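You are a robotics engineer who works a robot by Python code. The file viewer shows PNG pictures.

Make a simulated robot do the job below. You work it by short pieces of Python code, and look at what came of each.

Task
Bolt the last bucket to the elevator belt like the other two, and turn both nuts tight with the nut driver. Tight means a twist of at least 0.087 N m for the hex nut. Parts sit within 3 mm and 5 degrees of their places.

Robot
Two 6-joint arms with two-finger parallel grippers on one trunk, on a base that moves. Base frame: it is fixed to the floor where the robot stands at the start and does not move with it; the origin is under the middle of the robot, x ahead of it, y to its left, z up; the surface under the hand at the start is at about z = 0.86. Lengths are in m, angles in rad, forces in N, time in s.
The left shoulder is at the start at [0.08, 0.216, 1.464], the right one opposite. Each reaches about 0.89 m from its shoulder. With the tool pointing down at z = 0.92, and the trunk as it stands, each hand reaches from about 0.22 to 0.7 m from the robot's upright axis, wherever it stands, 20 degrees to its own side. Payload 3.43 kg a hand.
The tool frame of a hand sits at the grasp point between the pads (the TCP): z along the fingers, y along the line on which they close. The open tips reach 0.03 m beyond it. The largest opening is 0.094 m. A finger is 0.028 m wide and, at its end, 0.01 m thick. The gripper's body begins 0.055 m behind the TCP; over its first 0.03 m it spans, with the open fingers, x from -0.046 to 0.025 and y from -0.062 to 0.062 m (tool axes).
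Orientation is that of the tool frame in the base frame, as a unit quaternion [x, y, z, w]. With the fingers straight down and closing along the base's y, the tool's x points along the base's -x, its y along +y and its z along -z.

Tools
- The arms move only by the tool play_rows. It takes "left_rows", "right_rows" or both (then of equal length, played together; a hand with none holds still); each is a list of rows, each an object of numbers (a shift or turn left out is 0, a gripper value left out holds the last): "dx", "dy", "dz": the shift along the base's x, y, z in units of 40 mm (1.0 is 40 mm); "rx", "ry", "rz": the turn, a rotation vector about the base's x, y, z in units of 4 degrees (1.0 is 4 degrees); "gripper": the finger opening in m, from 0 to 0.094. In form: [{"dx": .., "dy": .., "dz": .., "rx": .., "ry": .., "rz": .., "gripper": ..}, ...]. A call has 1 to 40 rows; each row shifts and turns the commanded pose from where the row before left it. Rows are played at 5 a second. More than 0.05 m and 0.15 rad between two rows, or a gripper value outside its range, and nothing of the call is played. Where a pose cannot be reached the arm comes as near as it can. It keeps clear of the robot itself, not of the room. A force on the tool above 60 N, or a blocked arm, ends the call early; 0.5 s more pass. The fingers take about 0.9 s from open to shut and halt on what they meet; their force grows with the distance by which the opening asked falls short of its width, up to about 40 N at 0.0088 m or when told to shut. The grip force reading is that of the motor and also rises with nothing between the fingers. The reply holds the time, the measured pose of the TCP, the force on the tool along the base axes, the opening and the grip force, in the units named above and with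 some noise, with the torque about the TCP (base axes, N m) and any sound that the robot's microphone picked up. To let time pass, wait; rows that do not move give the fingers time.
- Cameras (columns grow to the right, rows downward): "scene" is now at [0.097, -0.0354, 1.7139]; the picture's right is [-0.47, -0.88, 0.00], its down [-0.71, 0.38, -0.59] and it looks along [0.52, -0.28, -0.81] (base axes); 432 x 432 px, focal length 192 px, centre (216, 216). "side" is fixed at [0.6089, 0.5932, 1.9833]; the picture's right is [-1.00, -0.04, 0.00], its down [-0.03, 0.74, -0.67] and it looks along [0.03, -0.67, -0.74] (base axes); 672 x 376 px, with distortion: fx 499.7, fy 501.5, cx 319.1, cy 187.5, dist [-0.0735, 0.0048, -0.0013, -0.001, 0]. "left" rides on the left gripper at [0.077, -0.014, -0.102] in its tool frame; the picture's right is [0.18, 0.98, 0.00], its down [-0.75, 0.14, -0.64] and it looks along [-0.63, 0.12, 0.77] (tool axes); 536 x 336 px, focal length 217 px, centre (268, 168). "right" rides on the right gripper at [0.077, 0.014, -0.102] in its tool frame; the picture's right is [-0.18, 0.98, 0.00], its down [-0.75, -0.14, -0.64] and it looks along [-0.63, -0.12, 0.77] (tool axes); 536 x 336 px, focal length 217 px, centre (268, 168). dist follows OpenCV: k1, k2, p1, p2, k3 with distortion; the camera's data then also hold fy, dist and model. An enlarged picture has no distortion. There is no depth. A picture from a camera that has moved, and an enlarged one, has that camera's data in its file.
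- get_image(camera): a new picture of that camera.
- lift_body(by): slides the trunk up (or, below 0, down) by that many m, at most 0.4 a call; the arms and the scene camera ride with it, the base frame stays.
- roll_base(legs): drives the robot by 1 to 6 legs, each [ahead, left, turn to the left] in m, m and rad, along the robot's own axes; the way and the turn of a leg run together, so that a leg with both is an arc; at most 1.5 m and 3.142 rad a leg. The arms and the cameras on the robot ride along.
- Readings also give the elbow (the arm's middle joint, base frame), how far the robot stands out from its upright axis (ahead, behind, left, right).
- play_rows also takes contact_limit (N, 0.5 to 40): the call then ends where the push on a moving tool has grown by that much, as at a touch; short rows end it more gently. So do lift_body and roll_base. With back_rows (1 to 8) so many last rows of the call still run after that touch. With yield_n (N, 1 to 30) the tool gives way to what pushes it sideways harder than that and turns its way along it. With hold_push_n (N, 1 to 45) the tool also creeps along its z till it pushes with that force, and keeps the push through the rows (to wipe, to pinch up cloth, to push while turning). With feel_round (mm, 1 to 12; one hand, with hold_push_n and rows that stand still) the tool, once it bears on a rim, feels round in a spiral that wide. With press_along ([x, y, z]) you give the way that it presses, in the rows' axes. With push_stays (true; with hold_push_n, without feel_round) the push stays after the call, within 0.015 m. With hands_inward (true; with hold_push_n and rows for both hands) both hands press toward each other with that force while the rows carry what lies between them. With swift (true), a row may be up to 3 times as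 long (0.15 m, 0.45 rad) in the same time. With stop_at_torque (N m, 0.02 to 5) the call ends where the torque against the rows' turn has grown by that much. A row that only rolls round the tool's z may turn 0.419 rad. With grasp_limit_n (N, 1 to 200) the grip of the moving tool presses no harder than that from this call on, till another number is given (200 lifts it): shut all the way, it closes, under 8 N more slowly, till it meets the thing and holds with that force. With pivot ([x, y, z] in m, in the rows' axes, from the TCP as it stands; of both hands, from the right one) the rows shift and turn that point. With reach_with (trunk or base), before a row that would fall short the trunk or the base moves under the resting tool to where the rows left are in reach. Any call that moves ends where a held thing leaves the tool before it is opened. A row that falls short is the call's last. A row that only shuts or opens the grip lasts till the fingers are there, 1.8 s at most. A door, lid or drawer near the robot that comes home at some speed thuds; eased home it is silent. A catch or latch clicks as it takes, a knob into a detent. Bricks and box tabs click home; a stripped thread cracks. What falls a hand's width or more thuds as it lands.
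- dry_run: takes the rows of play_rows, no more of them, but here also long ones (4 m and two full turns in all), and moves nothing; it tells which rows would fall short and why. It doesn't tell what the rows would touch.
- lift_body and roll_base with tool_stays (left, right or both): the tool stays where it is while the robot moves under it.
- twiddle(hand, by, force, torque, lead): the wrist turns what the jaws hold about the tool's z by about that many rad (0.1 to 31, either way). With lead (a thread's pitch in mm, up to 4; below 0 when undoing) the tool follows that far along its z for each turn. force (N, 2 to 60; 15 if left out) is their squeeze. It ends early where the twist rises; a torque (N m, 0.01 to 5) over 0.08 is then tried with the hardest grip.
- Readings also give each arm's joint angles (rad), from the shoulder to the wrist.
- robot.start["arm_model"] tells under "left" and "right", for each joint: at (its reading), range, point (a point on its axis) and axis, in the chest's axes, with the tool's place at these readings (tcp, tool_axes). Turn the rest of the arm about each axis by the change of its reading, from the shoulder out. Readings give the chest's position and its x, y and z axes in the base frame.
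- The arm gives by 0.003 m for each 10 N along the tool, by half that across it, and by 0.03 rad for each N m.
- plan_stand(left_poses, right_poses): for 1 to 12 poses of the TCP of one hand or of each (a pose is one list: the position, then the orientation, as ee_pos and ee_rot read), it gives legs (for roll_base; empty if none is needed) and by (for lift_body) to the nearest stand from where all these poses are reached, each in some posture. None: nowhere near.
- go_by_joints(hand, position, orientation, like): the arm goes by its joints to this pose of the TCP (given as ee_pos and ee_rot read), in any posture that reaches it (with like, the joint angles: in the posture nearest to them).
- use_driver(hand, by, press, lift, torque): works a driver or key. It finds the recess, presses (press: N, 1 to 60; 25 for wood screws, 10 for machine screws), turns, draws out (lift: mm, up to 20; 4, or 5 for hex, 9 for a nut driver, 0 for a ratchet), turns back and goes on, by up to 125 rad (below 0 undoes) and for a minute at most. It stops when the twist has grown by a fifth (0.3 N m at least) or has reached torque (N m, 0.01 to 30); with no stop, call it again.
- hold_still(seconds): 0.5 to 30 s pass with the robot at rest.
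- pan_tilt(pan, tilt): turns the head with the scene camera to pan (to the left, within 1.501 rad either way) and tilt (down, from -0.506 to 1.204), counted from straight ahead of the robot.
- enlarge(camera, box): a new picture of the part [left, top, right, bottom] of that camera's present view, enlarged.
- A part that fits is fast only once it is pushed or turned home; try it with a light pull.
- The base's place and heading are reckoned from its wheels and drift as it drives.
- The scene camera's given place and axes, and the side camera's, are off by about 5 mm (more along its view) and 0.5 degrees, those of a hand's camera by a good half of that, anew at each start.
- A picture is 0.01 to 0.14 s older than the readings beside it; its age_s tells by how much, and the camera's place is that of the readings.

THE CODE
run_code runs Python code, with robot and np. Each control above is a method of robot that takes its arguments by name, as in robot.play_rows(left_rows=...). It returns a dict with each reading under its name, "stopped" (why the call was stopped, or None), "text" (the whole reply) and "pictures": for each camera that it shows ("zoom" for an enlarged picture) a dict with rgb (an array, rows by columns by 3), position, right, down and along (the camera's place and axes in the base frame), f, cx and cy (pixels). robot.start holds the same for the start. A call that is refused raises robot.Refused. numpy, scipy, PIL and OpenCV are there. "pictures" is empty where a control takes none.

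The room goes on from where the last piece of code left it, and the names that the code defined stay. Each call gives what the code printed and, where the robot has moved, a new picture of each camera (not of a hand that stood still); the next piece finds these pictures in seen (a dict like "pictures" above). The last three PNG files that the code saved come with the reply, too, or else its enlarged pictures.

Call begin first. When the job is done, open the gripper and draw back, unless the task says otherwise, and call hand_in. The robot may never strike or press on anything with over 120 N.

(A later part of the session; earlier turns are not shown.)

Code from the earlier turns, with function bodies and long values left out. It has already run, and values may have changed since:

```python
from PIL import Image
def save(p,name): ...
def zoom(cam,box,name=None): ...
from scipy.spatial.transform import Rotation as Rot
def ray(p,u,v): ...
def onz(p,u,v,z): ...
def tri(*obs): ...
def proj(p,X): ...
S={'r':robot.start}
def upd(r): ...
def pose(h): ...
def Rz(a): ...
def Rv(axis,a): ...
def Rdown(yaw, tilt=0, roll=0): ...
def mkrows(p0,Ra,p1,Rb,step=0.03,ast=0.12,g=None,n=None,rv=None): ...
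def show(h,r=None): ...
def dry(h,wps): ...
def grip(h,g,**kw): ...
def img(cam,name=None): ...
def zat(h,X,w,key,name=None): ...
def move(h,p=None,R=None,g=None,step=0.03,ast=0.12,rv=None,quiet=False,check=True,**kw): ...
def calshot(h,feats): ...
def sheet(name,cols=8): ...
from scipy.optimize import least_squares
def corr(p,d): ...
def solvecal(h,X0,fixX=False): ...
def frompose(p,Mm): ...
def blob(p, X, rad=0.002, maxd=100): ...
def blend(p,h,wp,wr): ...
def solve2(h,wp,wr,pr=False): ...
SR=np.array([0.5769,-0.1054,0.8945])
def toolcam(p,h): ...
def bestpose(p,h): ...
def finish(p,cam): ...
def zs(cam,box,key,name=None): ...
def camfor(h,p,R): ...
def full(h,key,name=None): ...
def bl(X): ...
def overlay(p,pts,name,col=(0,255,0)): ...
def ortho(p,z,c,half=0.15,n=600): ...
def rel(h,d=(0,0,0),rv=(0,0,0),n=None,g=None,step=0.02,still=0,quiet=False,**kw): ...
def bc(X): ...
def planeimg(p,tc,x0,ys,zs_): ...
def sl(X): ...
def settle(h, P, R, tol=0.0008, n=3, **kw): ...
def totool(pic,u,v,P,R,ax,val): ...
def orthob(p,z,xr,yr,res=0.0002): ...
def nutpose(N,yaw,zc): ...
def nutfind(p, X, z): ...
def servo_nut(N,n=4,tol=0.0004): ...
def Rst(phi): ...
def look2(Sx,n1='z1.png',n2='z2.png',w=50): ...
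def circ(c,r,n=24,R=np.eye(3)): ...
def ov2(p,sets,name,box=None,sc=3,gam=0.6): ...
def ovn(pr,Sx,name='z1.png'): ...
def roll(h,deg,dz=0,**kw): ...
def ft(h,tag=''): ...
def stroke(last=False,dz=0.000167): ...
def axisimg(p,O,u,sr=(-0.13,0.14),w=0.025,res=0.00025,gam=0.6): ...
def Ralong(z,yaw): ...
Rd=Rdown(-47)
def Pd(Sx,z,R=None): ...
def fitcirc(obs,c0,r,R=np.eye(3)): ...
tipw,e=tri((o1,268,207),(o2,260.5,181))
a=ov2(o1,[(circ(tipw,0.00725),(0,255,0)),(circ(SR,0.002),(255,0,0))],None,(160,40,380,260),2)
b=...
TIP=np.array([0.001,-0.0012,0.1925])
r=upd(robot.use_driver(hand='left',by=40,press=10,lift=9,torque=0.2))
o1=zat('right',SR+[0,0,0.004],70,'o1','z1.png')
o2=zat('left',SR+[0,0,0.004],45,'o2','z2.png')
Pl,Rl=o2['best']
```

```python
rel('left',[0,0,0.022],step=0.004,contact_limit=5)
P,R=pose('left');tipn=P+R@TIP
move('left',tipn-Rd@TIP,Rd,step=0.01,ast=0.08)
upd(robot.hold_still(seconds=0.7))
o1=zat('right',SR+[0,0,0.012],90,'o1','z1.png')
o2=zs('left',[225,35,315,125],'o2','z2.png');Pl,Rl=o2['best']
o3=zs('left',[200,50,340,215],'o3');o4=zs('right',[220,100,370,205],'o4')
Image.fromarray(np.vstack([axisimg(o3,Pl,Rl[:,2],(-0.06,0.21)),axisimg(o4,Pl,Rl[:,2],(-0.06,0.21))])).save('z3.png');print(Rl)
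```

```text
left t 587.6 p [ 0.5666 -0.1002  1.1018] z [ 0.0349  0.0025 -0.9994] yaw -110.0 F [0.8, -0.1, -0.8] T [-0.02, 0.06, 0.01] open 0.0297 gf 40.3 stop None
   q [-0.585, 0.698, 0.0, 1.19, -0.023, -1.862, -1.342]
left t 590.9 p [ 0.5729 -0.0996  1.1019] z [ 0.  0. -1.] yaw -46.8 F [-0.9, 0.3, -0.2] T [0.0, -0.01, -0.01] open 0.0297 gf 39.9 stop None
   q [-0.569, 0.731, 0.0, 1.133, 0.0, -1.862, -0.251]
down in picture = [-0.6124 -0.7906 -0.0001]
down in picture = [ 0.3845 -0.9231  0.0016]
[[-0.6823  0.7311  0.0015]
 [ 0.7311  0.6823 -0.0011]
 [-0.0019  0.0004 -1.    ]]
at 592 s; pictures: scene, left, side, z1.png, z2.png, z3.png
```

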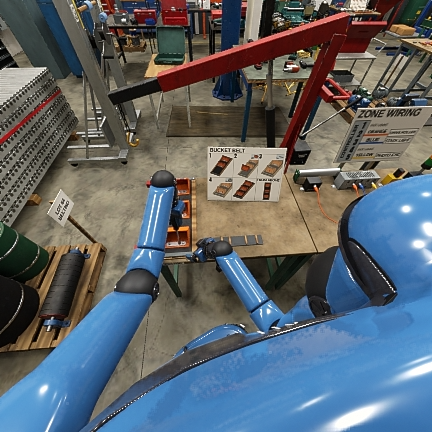

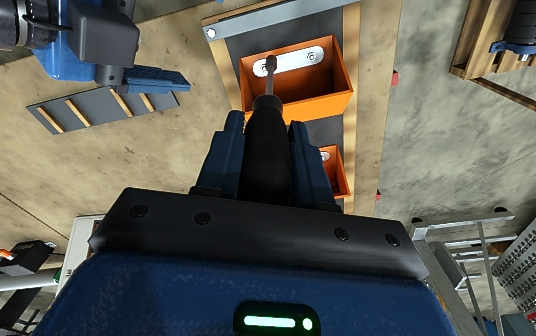

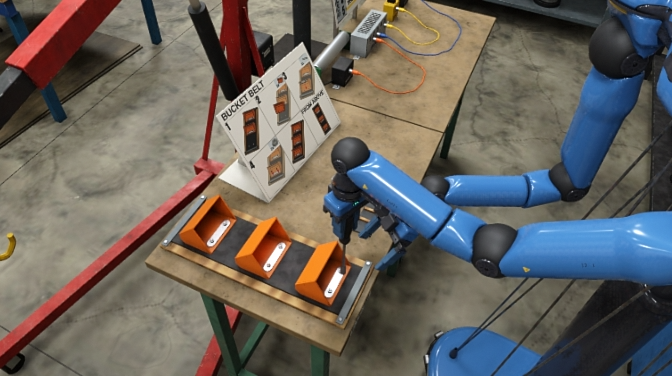

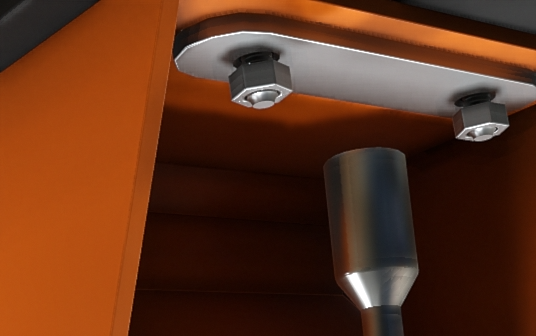

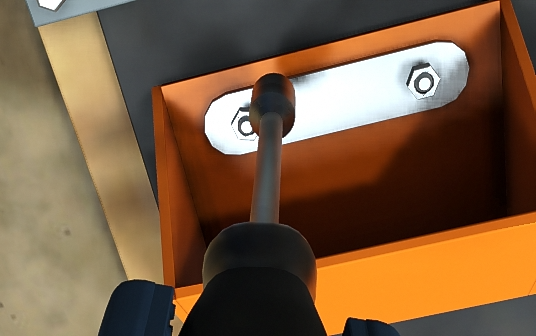

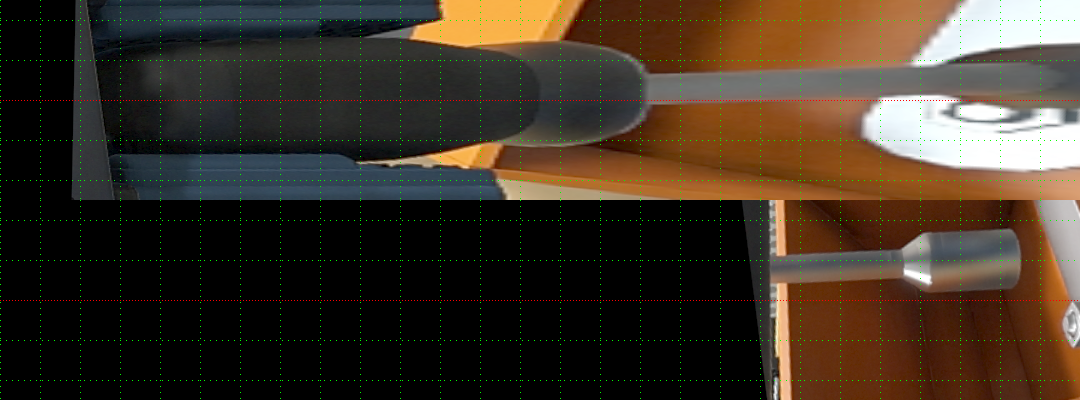

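```python
def plane_from(p,O,u,pts):
    v=np.cross(u,O-p['position']);v/=np.linalg.norm(v)
    a,b=[O+u*s/1000+v*t/1000-p['position'] for s,t in pts];n=np.cross(a,b);n/=np.linalg.norm(n);return n,n@p['position']
def axis_from(pl1,pl2,P,R):
    out=[]
    for z in(0,0.192):
        X=np.linalg.solve(np.stack([pl1[0],pl2[0],R[:,2]]),[pl1[1],pl2[1],R[:,2]@P+z]);out.append(R.T@(X-P))
    return out
A0,TIP=axis_from(plane_from(o3,Pl,Rl[:,2],[(102,-2.75),(165,-5.25)]),plane_from(o4,Pl,Rl[:,2],[(133,-8.0),(190,-10.25)]),Pl,Rl)
print(A0*1000,TIP*1000)
ax=TIP-np.array([0,0,-0.008]);ax/=np.linalg.norm(ax)
def Rup(ax,yaw):
    R=Rdown(yaw);w=R@ax;k=np.cross(w,[0,0,-1.]);return Rot.from_rotvec(k/np.linalg.norm(k)*np.arcsin(np.linalg.norm(k))).as_matrix()@R
Ru=Rup(ax,-47)
move('left',Pd(SR,0.907,Ru),Ru,step=0.004,ast=0.02,contact_limit=3)
rel('left',[0,0,-0.008],step=0.003,contact_limit=3,still=3)
def look3(Sx):
    o1=zat('right',Sx+[0,0,0.006],60,'o1','z1.png');o2=zat('left',Sx+[0,0,0.002],45,'o2','z2.png')
    Pl,Rl=o2['best'];print('tip',bc(Pl+Rl@TIP),'axis',Rl@ax,'F',S['r'].get('left_mean force'),'T',S['r']['left_wrist_torque']);return o1,o2
o1,o2=look3(SR)
```

```text
[ 3.4374 -1.6207 -0.    ] [  9.0509   5.4904 192.    ]
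left t 592.8 p [ 0.5782 -0.106   1.0989] z [ 0.0027 -0.0491 -0.9988] yaw -47.0 F [0.2, 0.4, -2.5] T [0.0, -0.02, 0.01] open 0.0297 gf 39.6 stop None
   q [-0.56, 0.737, 0.0, 1.115, 0.04, -1.82, -0.25]
left t 594.2 p [ 0.5787 -0.107   1.0901] z [ 0.0026 -0.0491 -0.9988] yaw -47.1 F [-0.7, 0.5, -0.5] T [-0.01, -0.02, 0.05] open 0.0297 gf 40.0 stop None
   q [-0.56, 0.735, 0.0, 1.091, 0.04, -1.796, -0.251]
tip [  0.8033 -32.6631 898.0674] axis [-0.007   0.0016 -1.    ] F [0.37, -0.23, -1.12] T [-0.01, -0.02, 0.05]
at 594 s; pictures: scene, left, side, z1.png, z2.png
```

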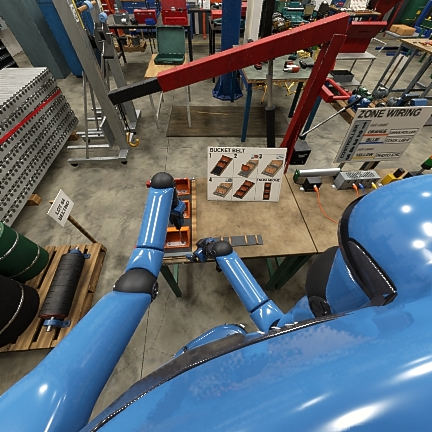

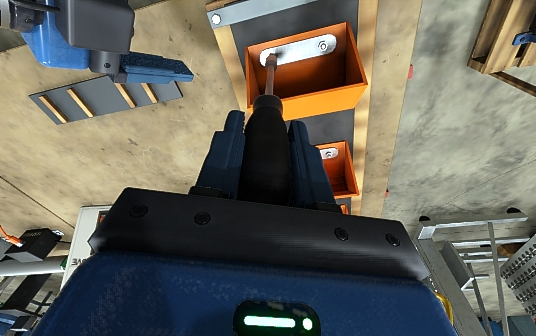

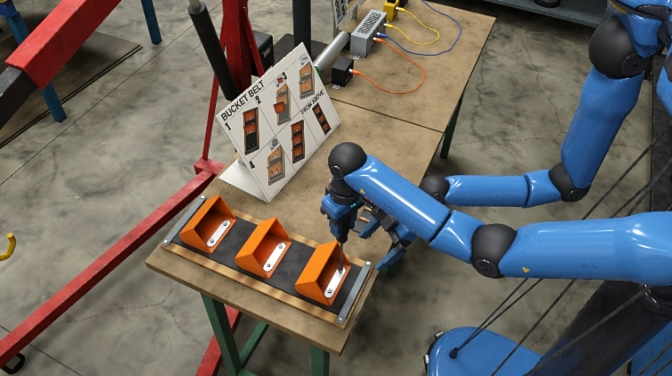

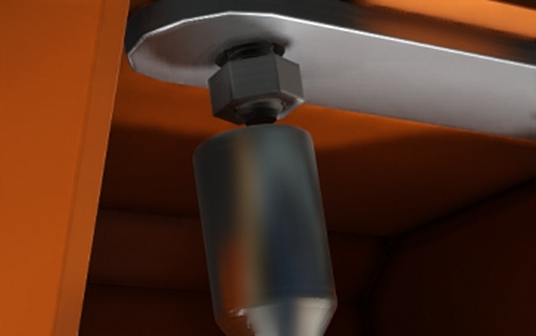

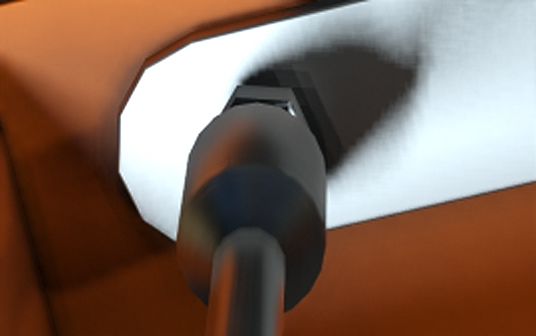

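```python
rel('left',[-0.0006,0.0009,-0.002],n=2,still=3,contact_limit=3,quiet=True)
o1,o2=look3(SR);save(o1,'z3.png')
rel('left',[0,0,-0.010],step=0.0007,contact_limit=2.5)
upd(robot.hold_still(seconds=0.7))
o1,o2=look3(SR)
```

```text
tip [ -0.1889 -31.265  896.3087] axis [-0.0078  0.0035 -1.    ] F [-0.06, 0.24, -1.29] T [-0.03, 0.01, -0.01]
left t 599.0 p [ 0.5777 -0.1051  1.0795] z [ 0.0107 -0.0505 -0.9987] yaw -47.1 F [0.6, 0.5, -1.1] T [0.04, -0.02, 0.02] open 0.0297 gf 40.4 stop stopped in row 15 (left hand): the force on the tool changed by as much as was asked; the commanded pose now lies on the row's line, as far along as the tool got
   q [-0.56, 0.716, 0.0, 1.091, 0.038, -1.772, -0.251]
tip [ -0.8877 -30.8035 887.1063] axis [-0.0002  0.0014 -1.    ] F [-0.01, 0.13, -0.98] T [0.05, -0.01, -0.04]
at 600 s; pictures: scene, left, side, z3.png, z1.png, z2.png
```

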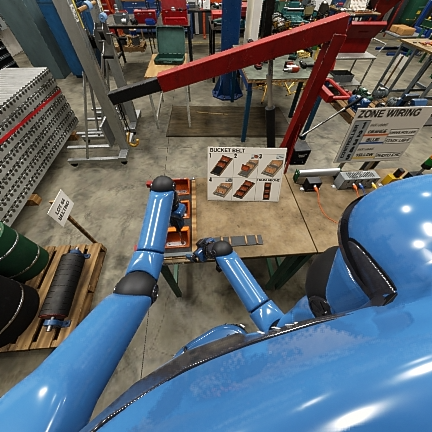

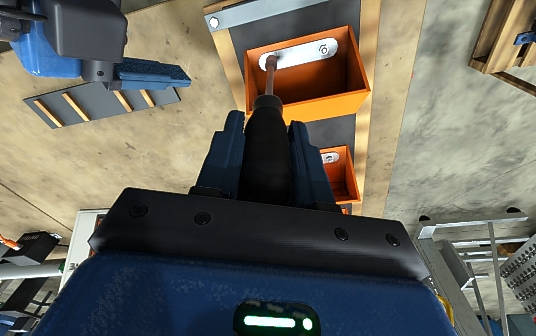

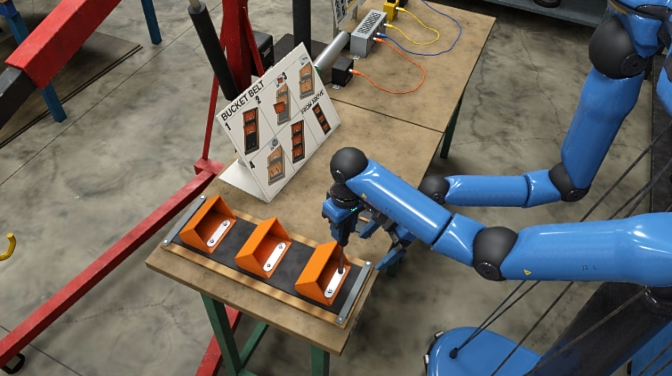

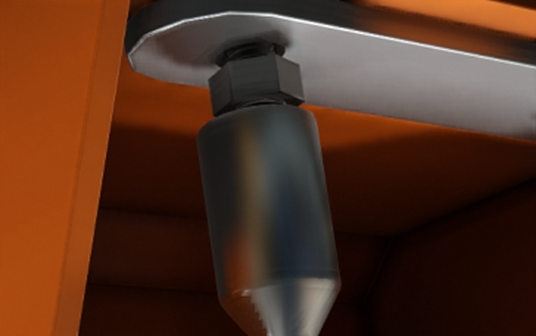

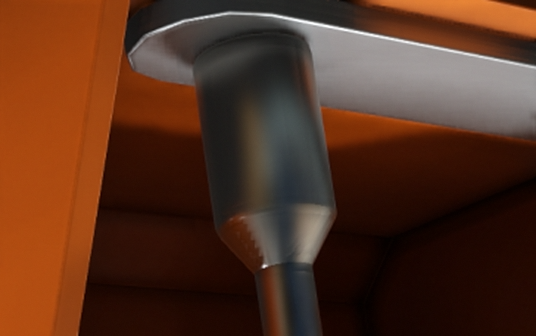

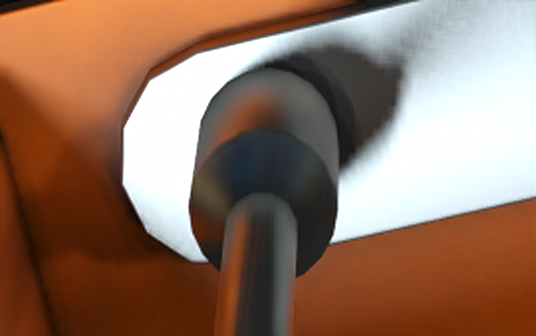

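```python
r=upd(robot.play_rows(left_rows=[{'gripper':0.0},{'dx':0},{'dx':0},{'dx':0}],grasp_limit_n=4));show('left')
P,R=o2['best'];rv=np.degrees(Rot.from_matrix(Rd@R.T).as_rotvec());d=np.array([SR[0]-P[0],SR[1]-P[1],0]);print(rv,d)
rel('left',d,rv,n=6,still=3,contact_limit=4)
o1,o2=look3(SR)
o3=zs('left',[200,50,340,215],'o3');o4=zs('right',[220,100,370,205],'o4');Pl,Rl=o3['best']
Image.fromarray(np.vstack([axisimg(o3,Pl,Rl[:,2],(-0.06,0.21)),axisimg(o4,Pl,Rl[:,2],(-0.06,0.21))])).save('z3.png');print(Pl,Rl[:,2])
```

```text
left t 601.0 p [ 0.5756 -0.1052  1.0797] z [ 0.0107 -0.0504 -0.9987] yaw -47.1 F [-0.8, 0.7, 1.8] T [0.03, 0.07, -0.01] open 0.0309 gf 5.2 stop None
   q [-0.562, 0.716, 0.0, 1.093, 0.038, -1.772, -0.251]
[2.8882 0.6035 0.0441] [ 0.0002 -0.0008  0.    ]
left t 602.9 p [ 0.576  -0.1036  1.0804] z [ 0.0021 -0.0053 -1.    ] yaw -47.1 F [0.7, 0.0, 1.0] T [-0.05, -0.04, 0.0] open 0.0309 gf 4.3 stop None
   q [-0.571, 0.738, 0.0, 1.051, 0.005, -1.785, -0.25]
tip [ -7.1929 -23.2647 887.8815] axis [-0.0093  0.0467 -0.9989] F [0.23, -0.28, 1.14] T [-0.05, -0.04, 0.0]
down in picture = [-0.614  -0.7893  0.0031]
down in picture = [ 0.3611 -0.9325  0.0052]
[ 0.5756 -0.104   1.0799] [ 0.0014 -0.005  -1.    ]
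at 603 s; pictures: scene, side, z1.png, z2.png, z3.png
```

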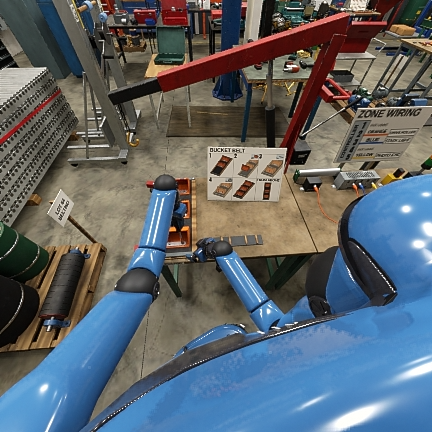

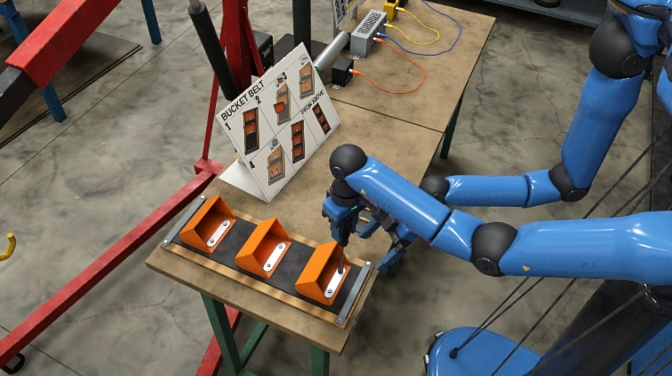

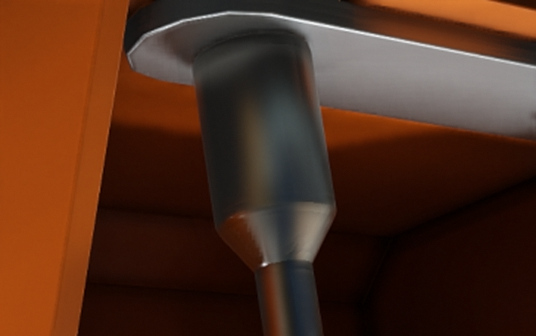

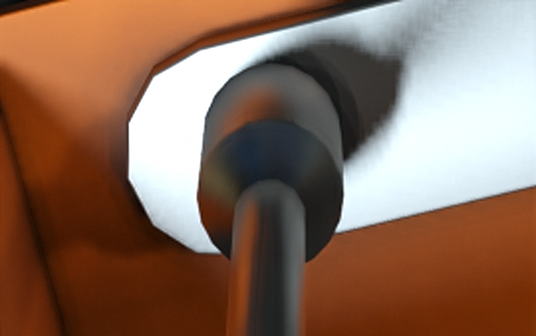

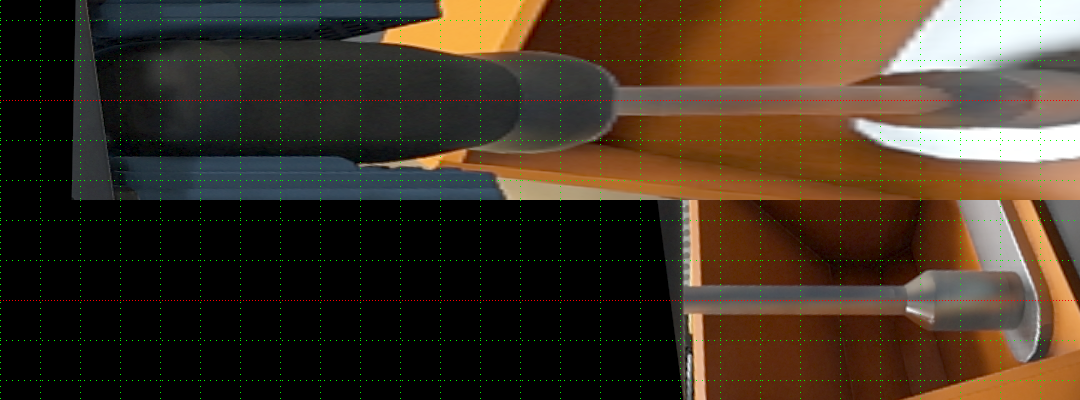

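```python
r=upd(robot.play_rows(left_rows=[{'gripper':0.0},{'dx':0},{'dx':0},{'dx':0}],grasp_limit_n=200));show('left')
TIP=np.array([0,0,0.1935]);ax=np.array([0,0,1.])
def st(tag=''):
    r=S['r'];P,R=pose('left');print(tag,'t',r['time'],'tip',bc(P+R@TIP).round(1),'z',R[:,2].round(4),'j7 %.3f'%r['left_joint angles'][6],'F',r.get('left_mean force',r['left_wrist_force']),'T',r['left_wrist_torque'],'op',r['left_opening'],r['stopped'] or '',[l for l in r['text'].split('\n') if 'sound' in l or 'heard' in l or 'crack' in l])
def turn(deg,per=7.5,dz=0,still=3,**kw):
    n=max(1,int(np.ceil(abs(deg)/per)))
    rows=mkrows(np.zeros(3),np.eye(3),[0,0,-dz],None,n=n,rv=np.radians([0,0,-deg]))+[{'dx':0.0}]*still
    while rows:
        r=upd(robot.play_rows(left_rows=rows[:40],**kw));rows=rows[40:]
        if r['stopped']:break
    return r
st('seated')
turn(75,stop_at_torque=0.1);st('cw75')
if not S['r']['stopped']: turn(70,stop_at_torque=0.1);st('cw145')
o1,o2=look3(SR)
```

```text
left t 603.8 p [ 0.5772 -0.1044  1.0792] z [-0.0045 -0.0002 -1.    ] yaw -47.1 F [0.7, 0.1, 0.6] T [-0.01, 0.03, -0.01] open 0.0298 gf 36.1 stop None
   q [-0.571, 0.749, 0.0, 1.03, 0.005, -1.782, -0.25]
seated t 603.8 tip [ -0.9 -31.3 885.7] z [-0.0045 -0.0002 -1.    ] j7 -0.250 F [0.05, -0.28, 0.6] T [-0.01, 0.03, -0.01] op 0.0298  []
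cw75 t 606.5 tip [ -0.7 -31.2 885.7] z [-0.0027  0.0008 -1.    ] j7 -1.560 F [-0.02, -0.46, -1.1] T [0.04, 0.0, 0.0] op 0.0298  []
cw145 t 609.2 tip [ -0.3 -31.3 885.7] z [-0.004   0.0004 -1.    ] j7 -2.780 F [-0.56, -0.2, -1.53] T [0.05, 0.09, 0.0] op 0.0298  []
tip [ -0.1261 -31.8608 885.2755] axis [-0.0036  0.0001 -1.    ] F [-0.56, -0.2, -1.53] T [0.05, 0.09, 0.0]
at 609 s; pictures: scene, left, side, z1.png, z2.png
```

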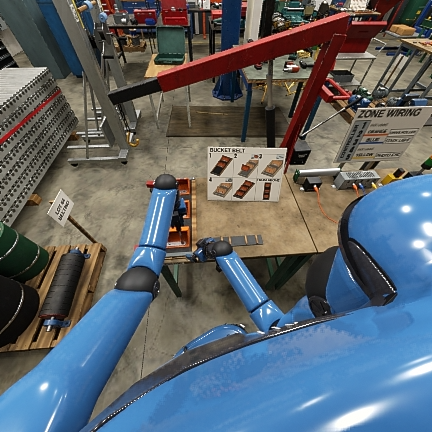

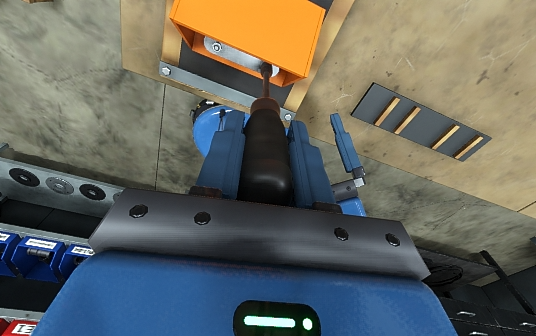

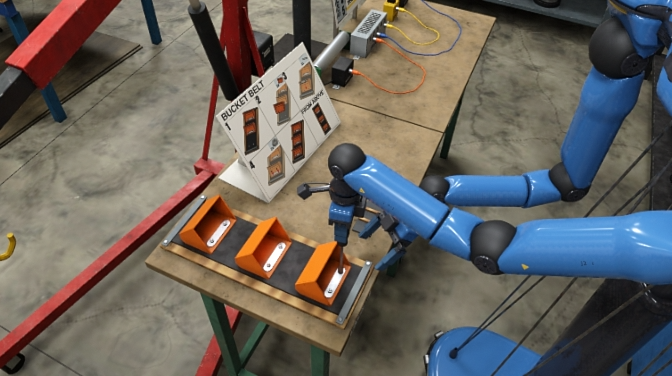

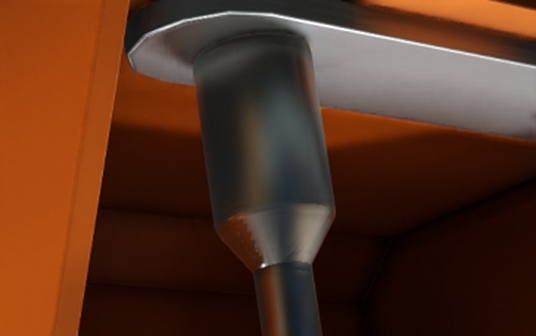

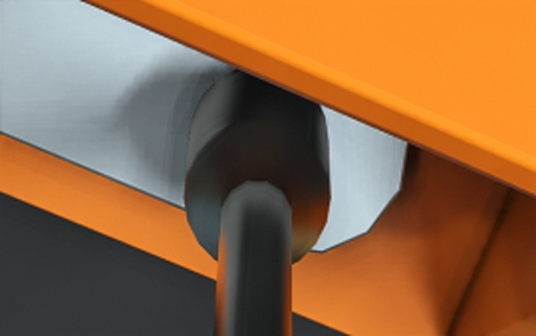

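```python
rel('left',[0,0,0.0125],step=0.003,contact_limit=5,quiet=True);st('up')
turn(-303,per=16);st('back')
o1,o2=look3(SR)
```

```text
up t 610.6 tip [ -0.7 -31.4 898.9] z [ 0. -0. -1.] j7 -2.780 F [-0.4, 0.5, -1.9] T [-0.01, 0.02, -0.01] op 0.0298  []
back t 615.0 tip [  0.2 -32.3 897.6] z [ 0.0011  0.0016 -1.    ] j7 2.510 F [-0.08, 0.02, -1.02] T [-0.01, 0.02, 0.01] op 0.0298  []
tip [ -0.3899 -32.4922 897.8149] axis [-0.0008  0.0019 -1.    ] F [-0.08, 0.02, -1.02] T [-0.01, 0.02, 0.01]
at 615 s; pictures: scene, left, side, z1.png, z2.png
```

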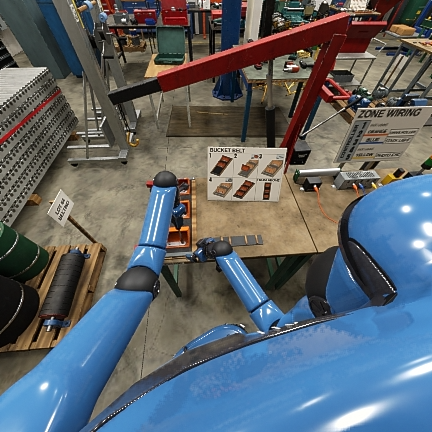

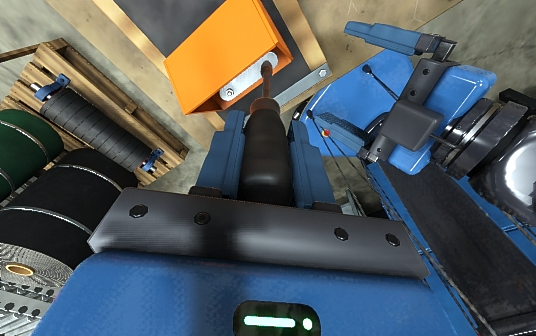

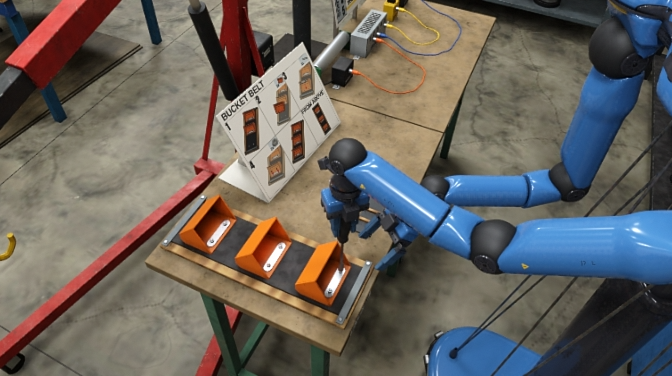

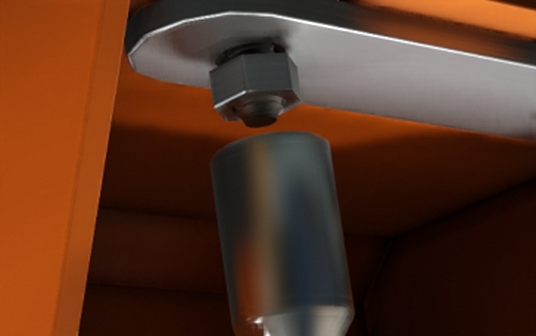

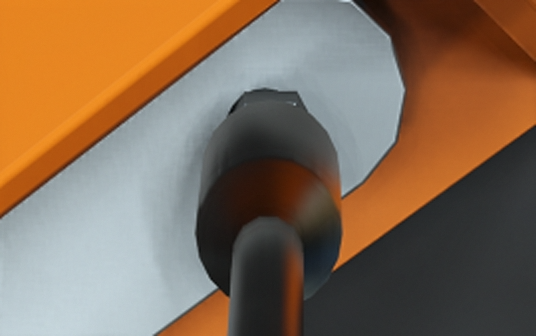

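```python
def seat(Sx,d=(0,0),depth=0.8855):
    P,R=pose('left');z=(P+R@TIP)[2]
    rel('left',[d[0],d[1],-(z-0.8945)],n=2,still=1,contact_limit=3,quiet=True)
    P,R=pose('left');z=(P+R@TIP)[2]
    rel('left',[0,0,-(z-depth)],step=0.001,contact_limit=3,still=2,quiet=True);st('seat')
    P,R=pose('left');return (P+R@TIP)[2]<0.8875
ok=seat(SR,(0.0002,-0.0005));o1=zat('right',SR+[0,0,0.006],60,'o1','z3.png')
if ok:
    turn(300,stop_at_torque=0.1);st('cw300')
    if not S['r']['stopped']:
        rel('left',[0,0,0.0125],step=0.003,contact_limit=5,quiet=True)
        turn(-303,per=16);st('back')
o1,o2=look3(SR)
```

```text
left t 617.4 p [ 0.5788 -0.1066  1.0861] z [-0.0005  0.0028 -1.    ] yaw 110.8 F [0.3, 0.7, -1.1] T [0.01, 0.01, 0.03] open 0.0298 gf 36.1 stop stopped in row 5 (left hand): the force on the tool changed by as much as was asked; the commanded pose now lies on the row's line, as far along as the tool got
   q [-0.574, 0.756, 0.0, 1.04, 0.0, -1.798, 2.508]
seat t 617.4 tip [  1.9 -31.9 892.6] z [-0.0005  0.0028 -1.    ] j7 2.508 F [0.3, 0.7, -1.1] T [0.01, 0.01, 0.03] op 0.0298 stopped in row 5 (left hand): the force on the tool changed by as much as was asked; the commanded pose now lies on the row's line, as far along as the tool got []
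tip [  1.5725 -31.8854 892.0984] axis [-0.0008  0.0024 -1.    ] F None T [0.01, 0.01, 0.03]
at 617 s; pictures: scene, left, side, z3.png, z1.png, z2.png
```

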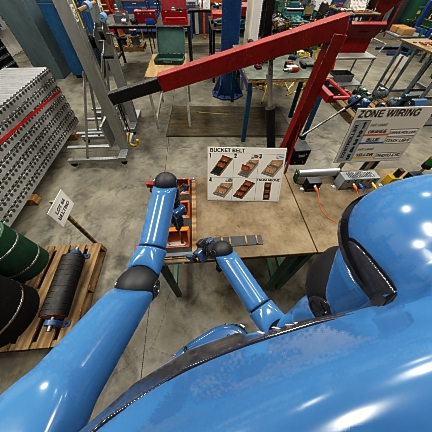

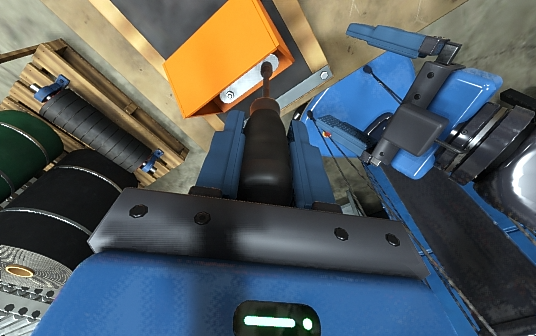

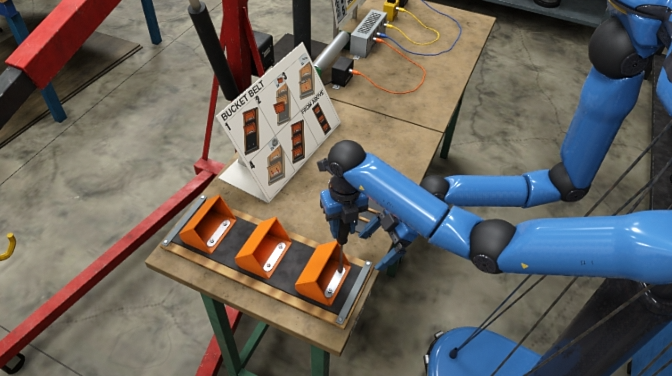

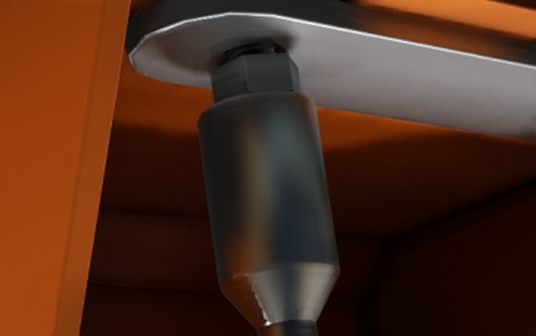

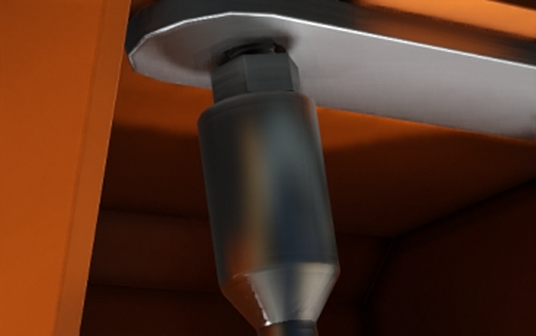

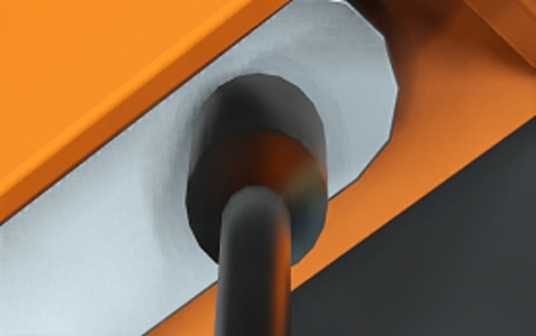

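```python
rel('left',[-0.0012,-0.0003,0.0007],n=1,still=3,quiet=True);st('shift')
o1,o2=look3(SR);save(o2,'z3.png')
P,R=pose('left');z=(P+R@TIP)[2]
rel('left',[0,0,-(z-0.8855)],step=0.001,contact_limit=3,still=2,quiet=True);st('seat')
o1,o2=look3(SR)
```

```text
shift t 618.2 tip [ -0.9 -32.6 892.5] z [ 0.0011  0.0016 -1.    ] j7 2.510 F [0.2, 0.2, -0.96] T [0.01, 0.01, 0.03] op 0.0298  []
tip [ -1.1172 -33.7587 892.337 ] axis [-0.0003  0.0019 -1.    ] F [0.2, 0.2, -0.96] T [0.01, 0.01, 0.03]
left t 619.5 p [ 0.576  -0.1065  1.0866] z [ 0.0011  0.0016 -1.    ] yaw 110.8 F [-0.9, -0.1, -0.6] T [0.02, 0.01, -0.02] open 0.0298 gf 35.5 stop stopped in row 4 (left hand): the force on the tool changed by as much as was asked; the commanded pose now lies on the row's line, as far along as the tool got
   q [-0.576, 0.75, 0.0, 1.049, 0.0, -1.801, 2.51]
seat t 619.5 tip [ -0.3 -33.  893.1] z [ 0.0011  0.0016 -1.    ] j7 2.510 F [-0.9, -0.1, -0.6] T [0.02, 0.01, -0.02] op 0.0298 stopped in row 4 (left hand): the force on the tool changed by as much as was asked; the commanded pose now lies on the row's line, as far along as the tool got []
tip [ -0.6965 -32.8306 892.9768] axis [-0.0001  0.002  -1.    ] F None T [0.02, 0.01, -0.02]
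at 620 s; pictures: scene, side, z3.png, z1.png, z2.png
```

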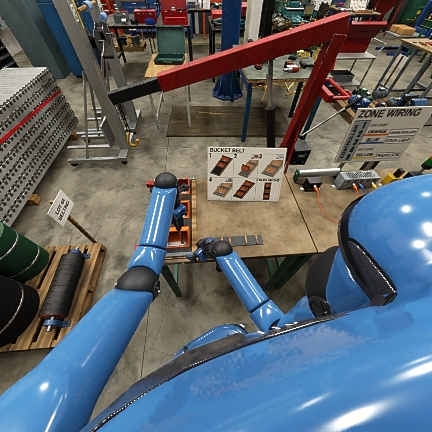

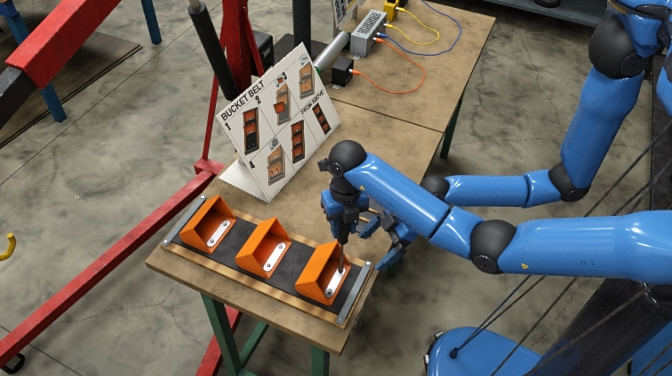

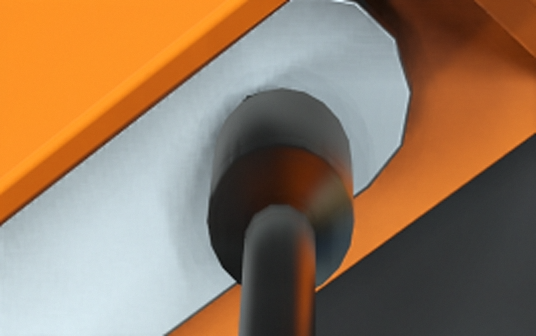

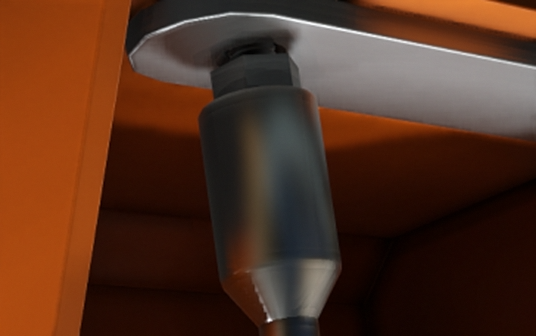

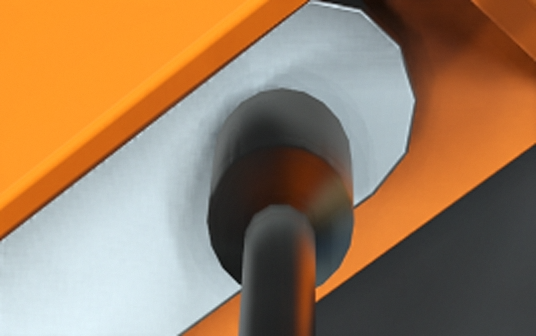

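```python
for a in (-10,20,20):
    turn(a,per=1.5,hold_push_n=3);st('rock %d'%a)
    P,R=pose('left')
    if (P+R@TIP)[2]<0.8895:break
o1,o2=look3(SR)
```

```text
rock -10 t 622.0 tip [ -0.5 -32.6 893.1] z [ 0.0037  0.0025 -1.    ] j7 2.690 F [0.1, 0.41, 1.91] T [-0.01, -0.1, 0.01] op 0.0298  []
rock 20 t 625.5 tip [  0.1 -32.  885.1] z [ 0.0028  0.0003 -1.    ] j7 2.337 F [0.69, 0.14, 1.06] T [0.02, -0.03, 0.03] op 0.0298  []
tip [  0.0357 -32.4637 885.5245] axis [ 0.0028 -0.001  -1.    ] F [0.69, 0.14, 1.06] T [0.02, -0.03, 0.03]
at 626 s; pictures: scene, left, side, z1.png, z2.png
```

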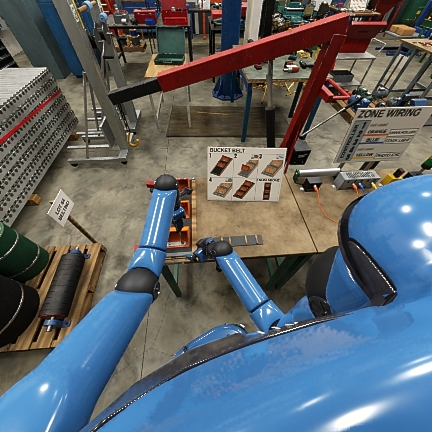

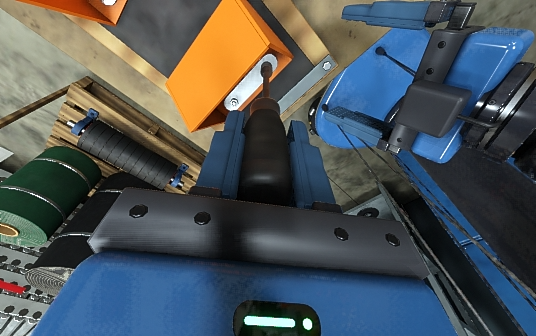

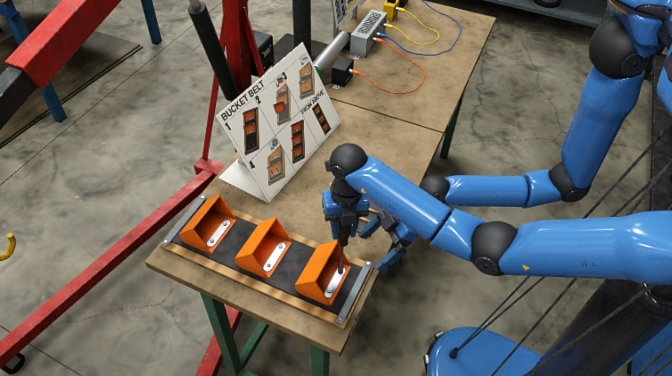

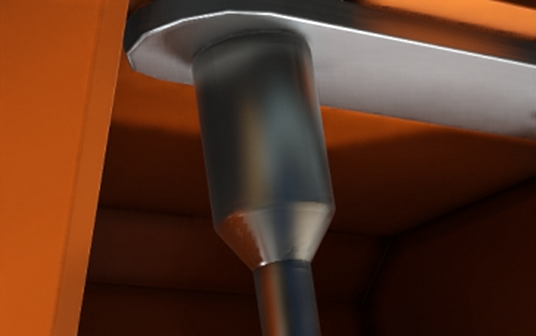

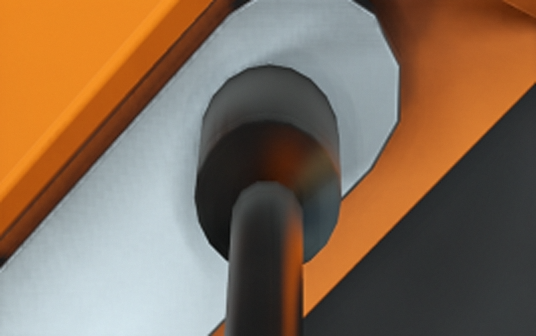

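```python
rel('left',[0,0,0.0006],n=1,still=2,quiet=True)
turn(295,stop_at_torque=0.1);st('cw')
if not S['r']['stopped']:
    rel('left',[0,0,0.0125],step=0.003,contact_limit=5,quiet=True)
    turn(-303,per=16);st('back')
o1,o2=look3(SR)
```

```text
cw t 635.2 tip [ -0.2 -31.3 884.8] z [ 0.005   0.0074 -1.    ] j7 -2.813 F [1.11, 0.2, 1.32] T [0.09, -0.17, -0.01] op 0.0298  []
back t 641.1 tip [  0.5 -34.4 897.7] z [ 0.0005 -0.0028 -1.    ] j7 2.473 F [-0.01, -0.13, -0.91] T [-0.02, 0.04, 0.04] op 0.0298  []
tip [ -0.7481 -34.3028 897.2307] axis [ 0.0004 -0.0017 -1.    ] F [-0.01, -0.13, -0.91] T [-0.02, 0.04, 0.04]
at 641 s; pictures: scene, left, side, z1.png, z2.png
```

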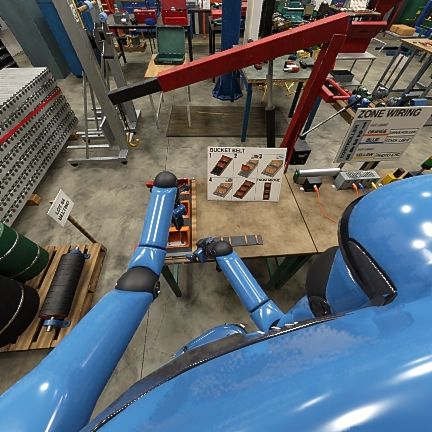

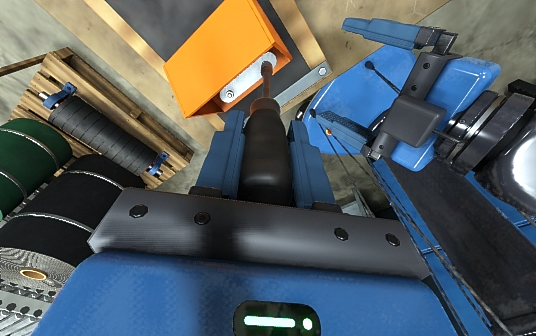

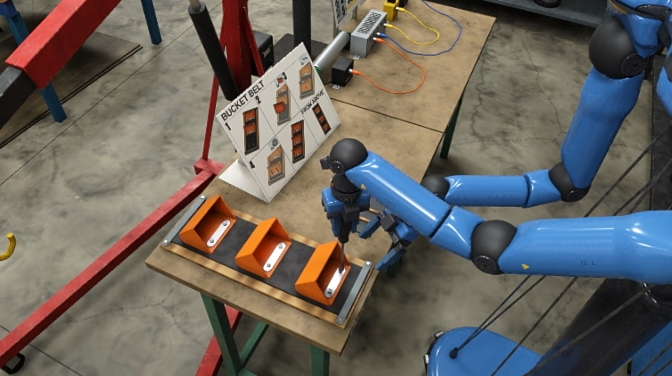

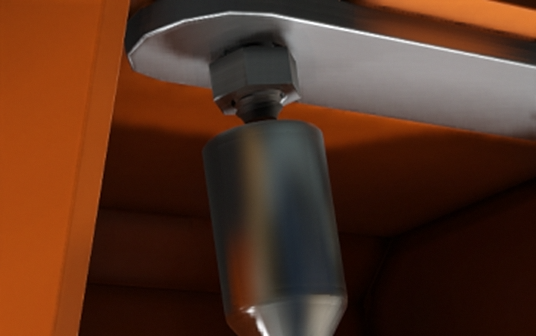

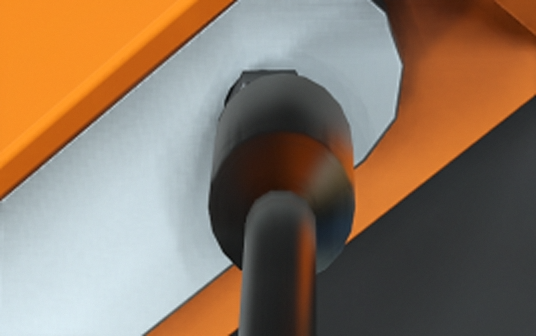

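```python
def tipz(): 
    P,R=pose('left');return (P+R@TIP)[2]
def seat(d=(0,0),depth=0.8858):
    rel('left',[d[0],d[1],-(tipz()-0.8945)],n=2,still=2,contact_limit=3,quiet=True)
    rel('left',[0,0,-(tipz()-depth)],step=0.001,contact_limit=3,still=2,quiet=True);st('seat')
    for a in (12,12,12,12,12,12):
        if tipz()<0.8878: return True
        turn(a,per=1.5,hold_push_n=3);st('rock %d'%a)
    return tipz()<0.8878
ok=seat((0.0012,0.0004))
o1,o2=look3(SR)
```

```text
seat t 644.5 tip [  1.3 -32.2 886.2] z [-0.0016  0.0012 -1.    ] j7 2.470 F [-1.15, -0.14, -1.01] T [0.08, 0.21, -0.01] op 0.0298  []
tip [  0.5356 -32.5975 885.9279] axis [-0.0019  0.0013 -1.    ] F [-1.15, -0.14, -1.01] T [0.08, 0.21, -0.01]
at 645 s; pictures: scene, left, side, z1.png, z2.png
```

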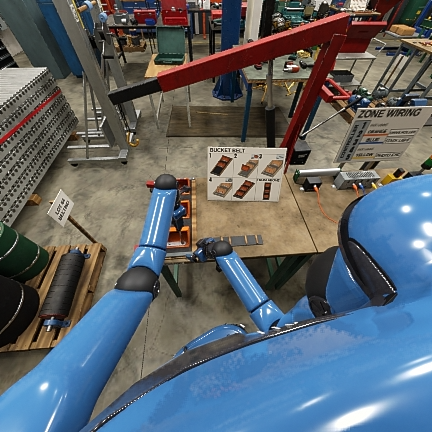

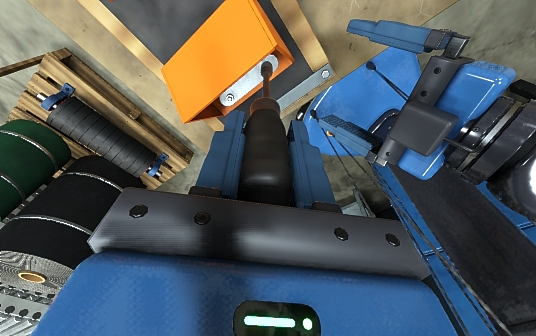

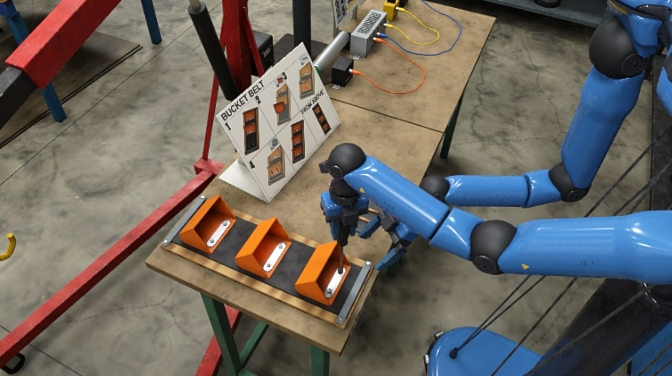

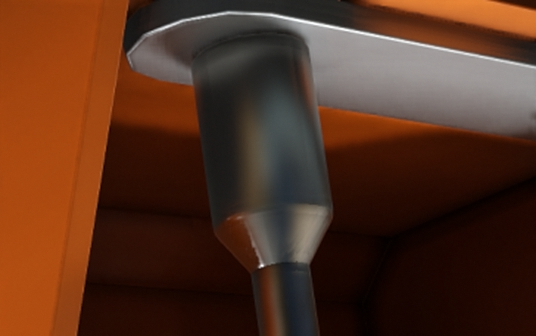

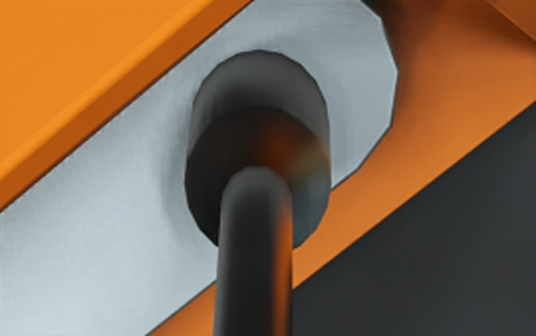

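```python
rel('left',[-0.0007,-0.0001,0],n=1,still=3,quiet=True);st('ease')
turn(300,per=5,stop_at_torque=0.1);st('cw')
if not S['r']['stopped']:
    rel('left',[0,0,0.0125],step=0.003,contact_limit=5,quiet=True)
    turn(-303,per=16);st('back')
o1,o2=look3(SR)
```

```text
ease t 645.4 tip [  1.3 -32.3 886.2] z [-0.0016  0.0012 -1.    ] j7 2.470 F [-0.91, 0.48, -1.09] T [0.12, 0.2, 0.02] op 0.0298  []
cw t 658.5 tip [  0.  -32.4 885.4] z [ 0.0024  0.0038 -1.    ] j7 -2.759 F [0.14, 0.25, -1.32] T [0.02, 0.01, 0.0] op 0.0298  []
back t 664.3 tip [  0.8 -31.7 898. ] z [ 0.0017 -0.0011 -1.    ] j7 2.524 F [0.1, -0.09, -1.26] T [-0.01, 0.0, -0.02] op 0.0298  []
tip [ -0.3453 -32.1147 898.591 ] axis [ 0.0003 -0.0003 -1.    ] F [0.1, -0.09, -1.26] T [-0.01, 0.0, -0.02]
at 664 s; pictures: scene, left, side, z1.png, z2.png
```

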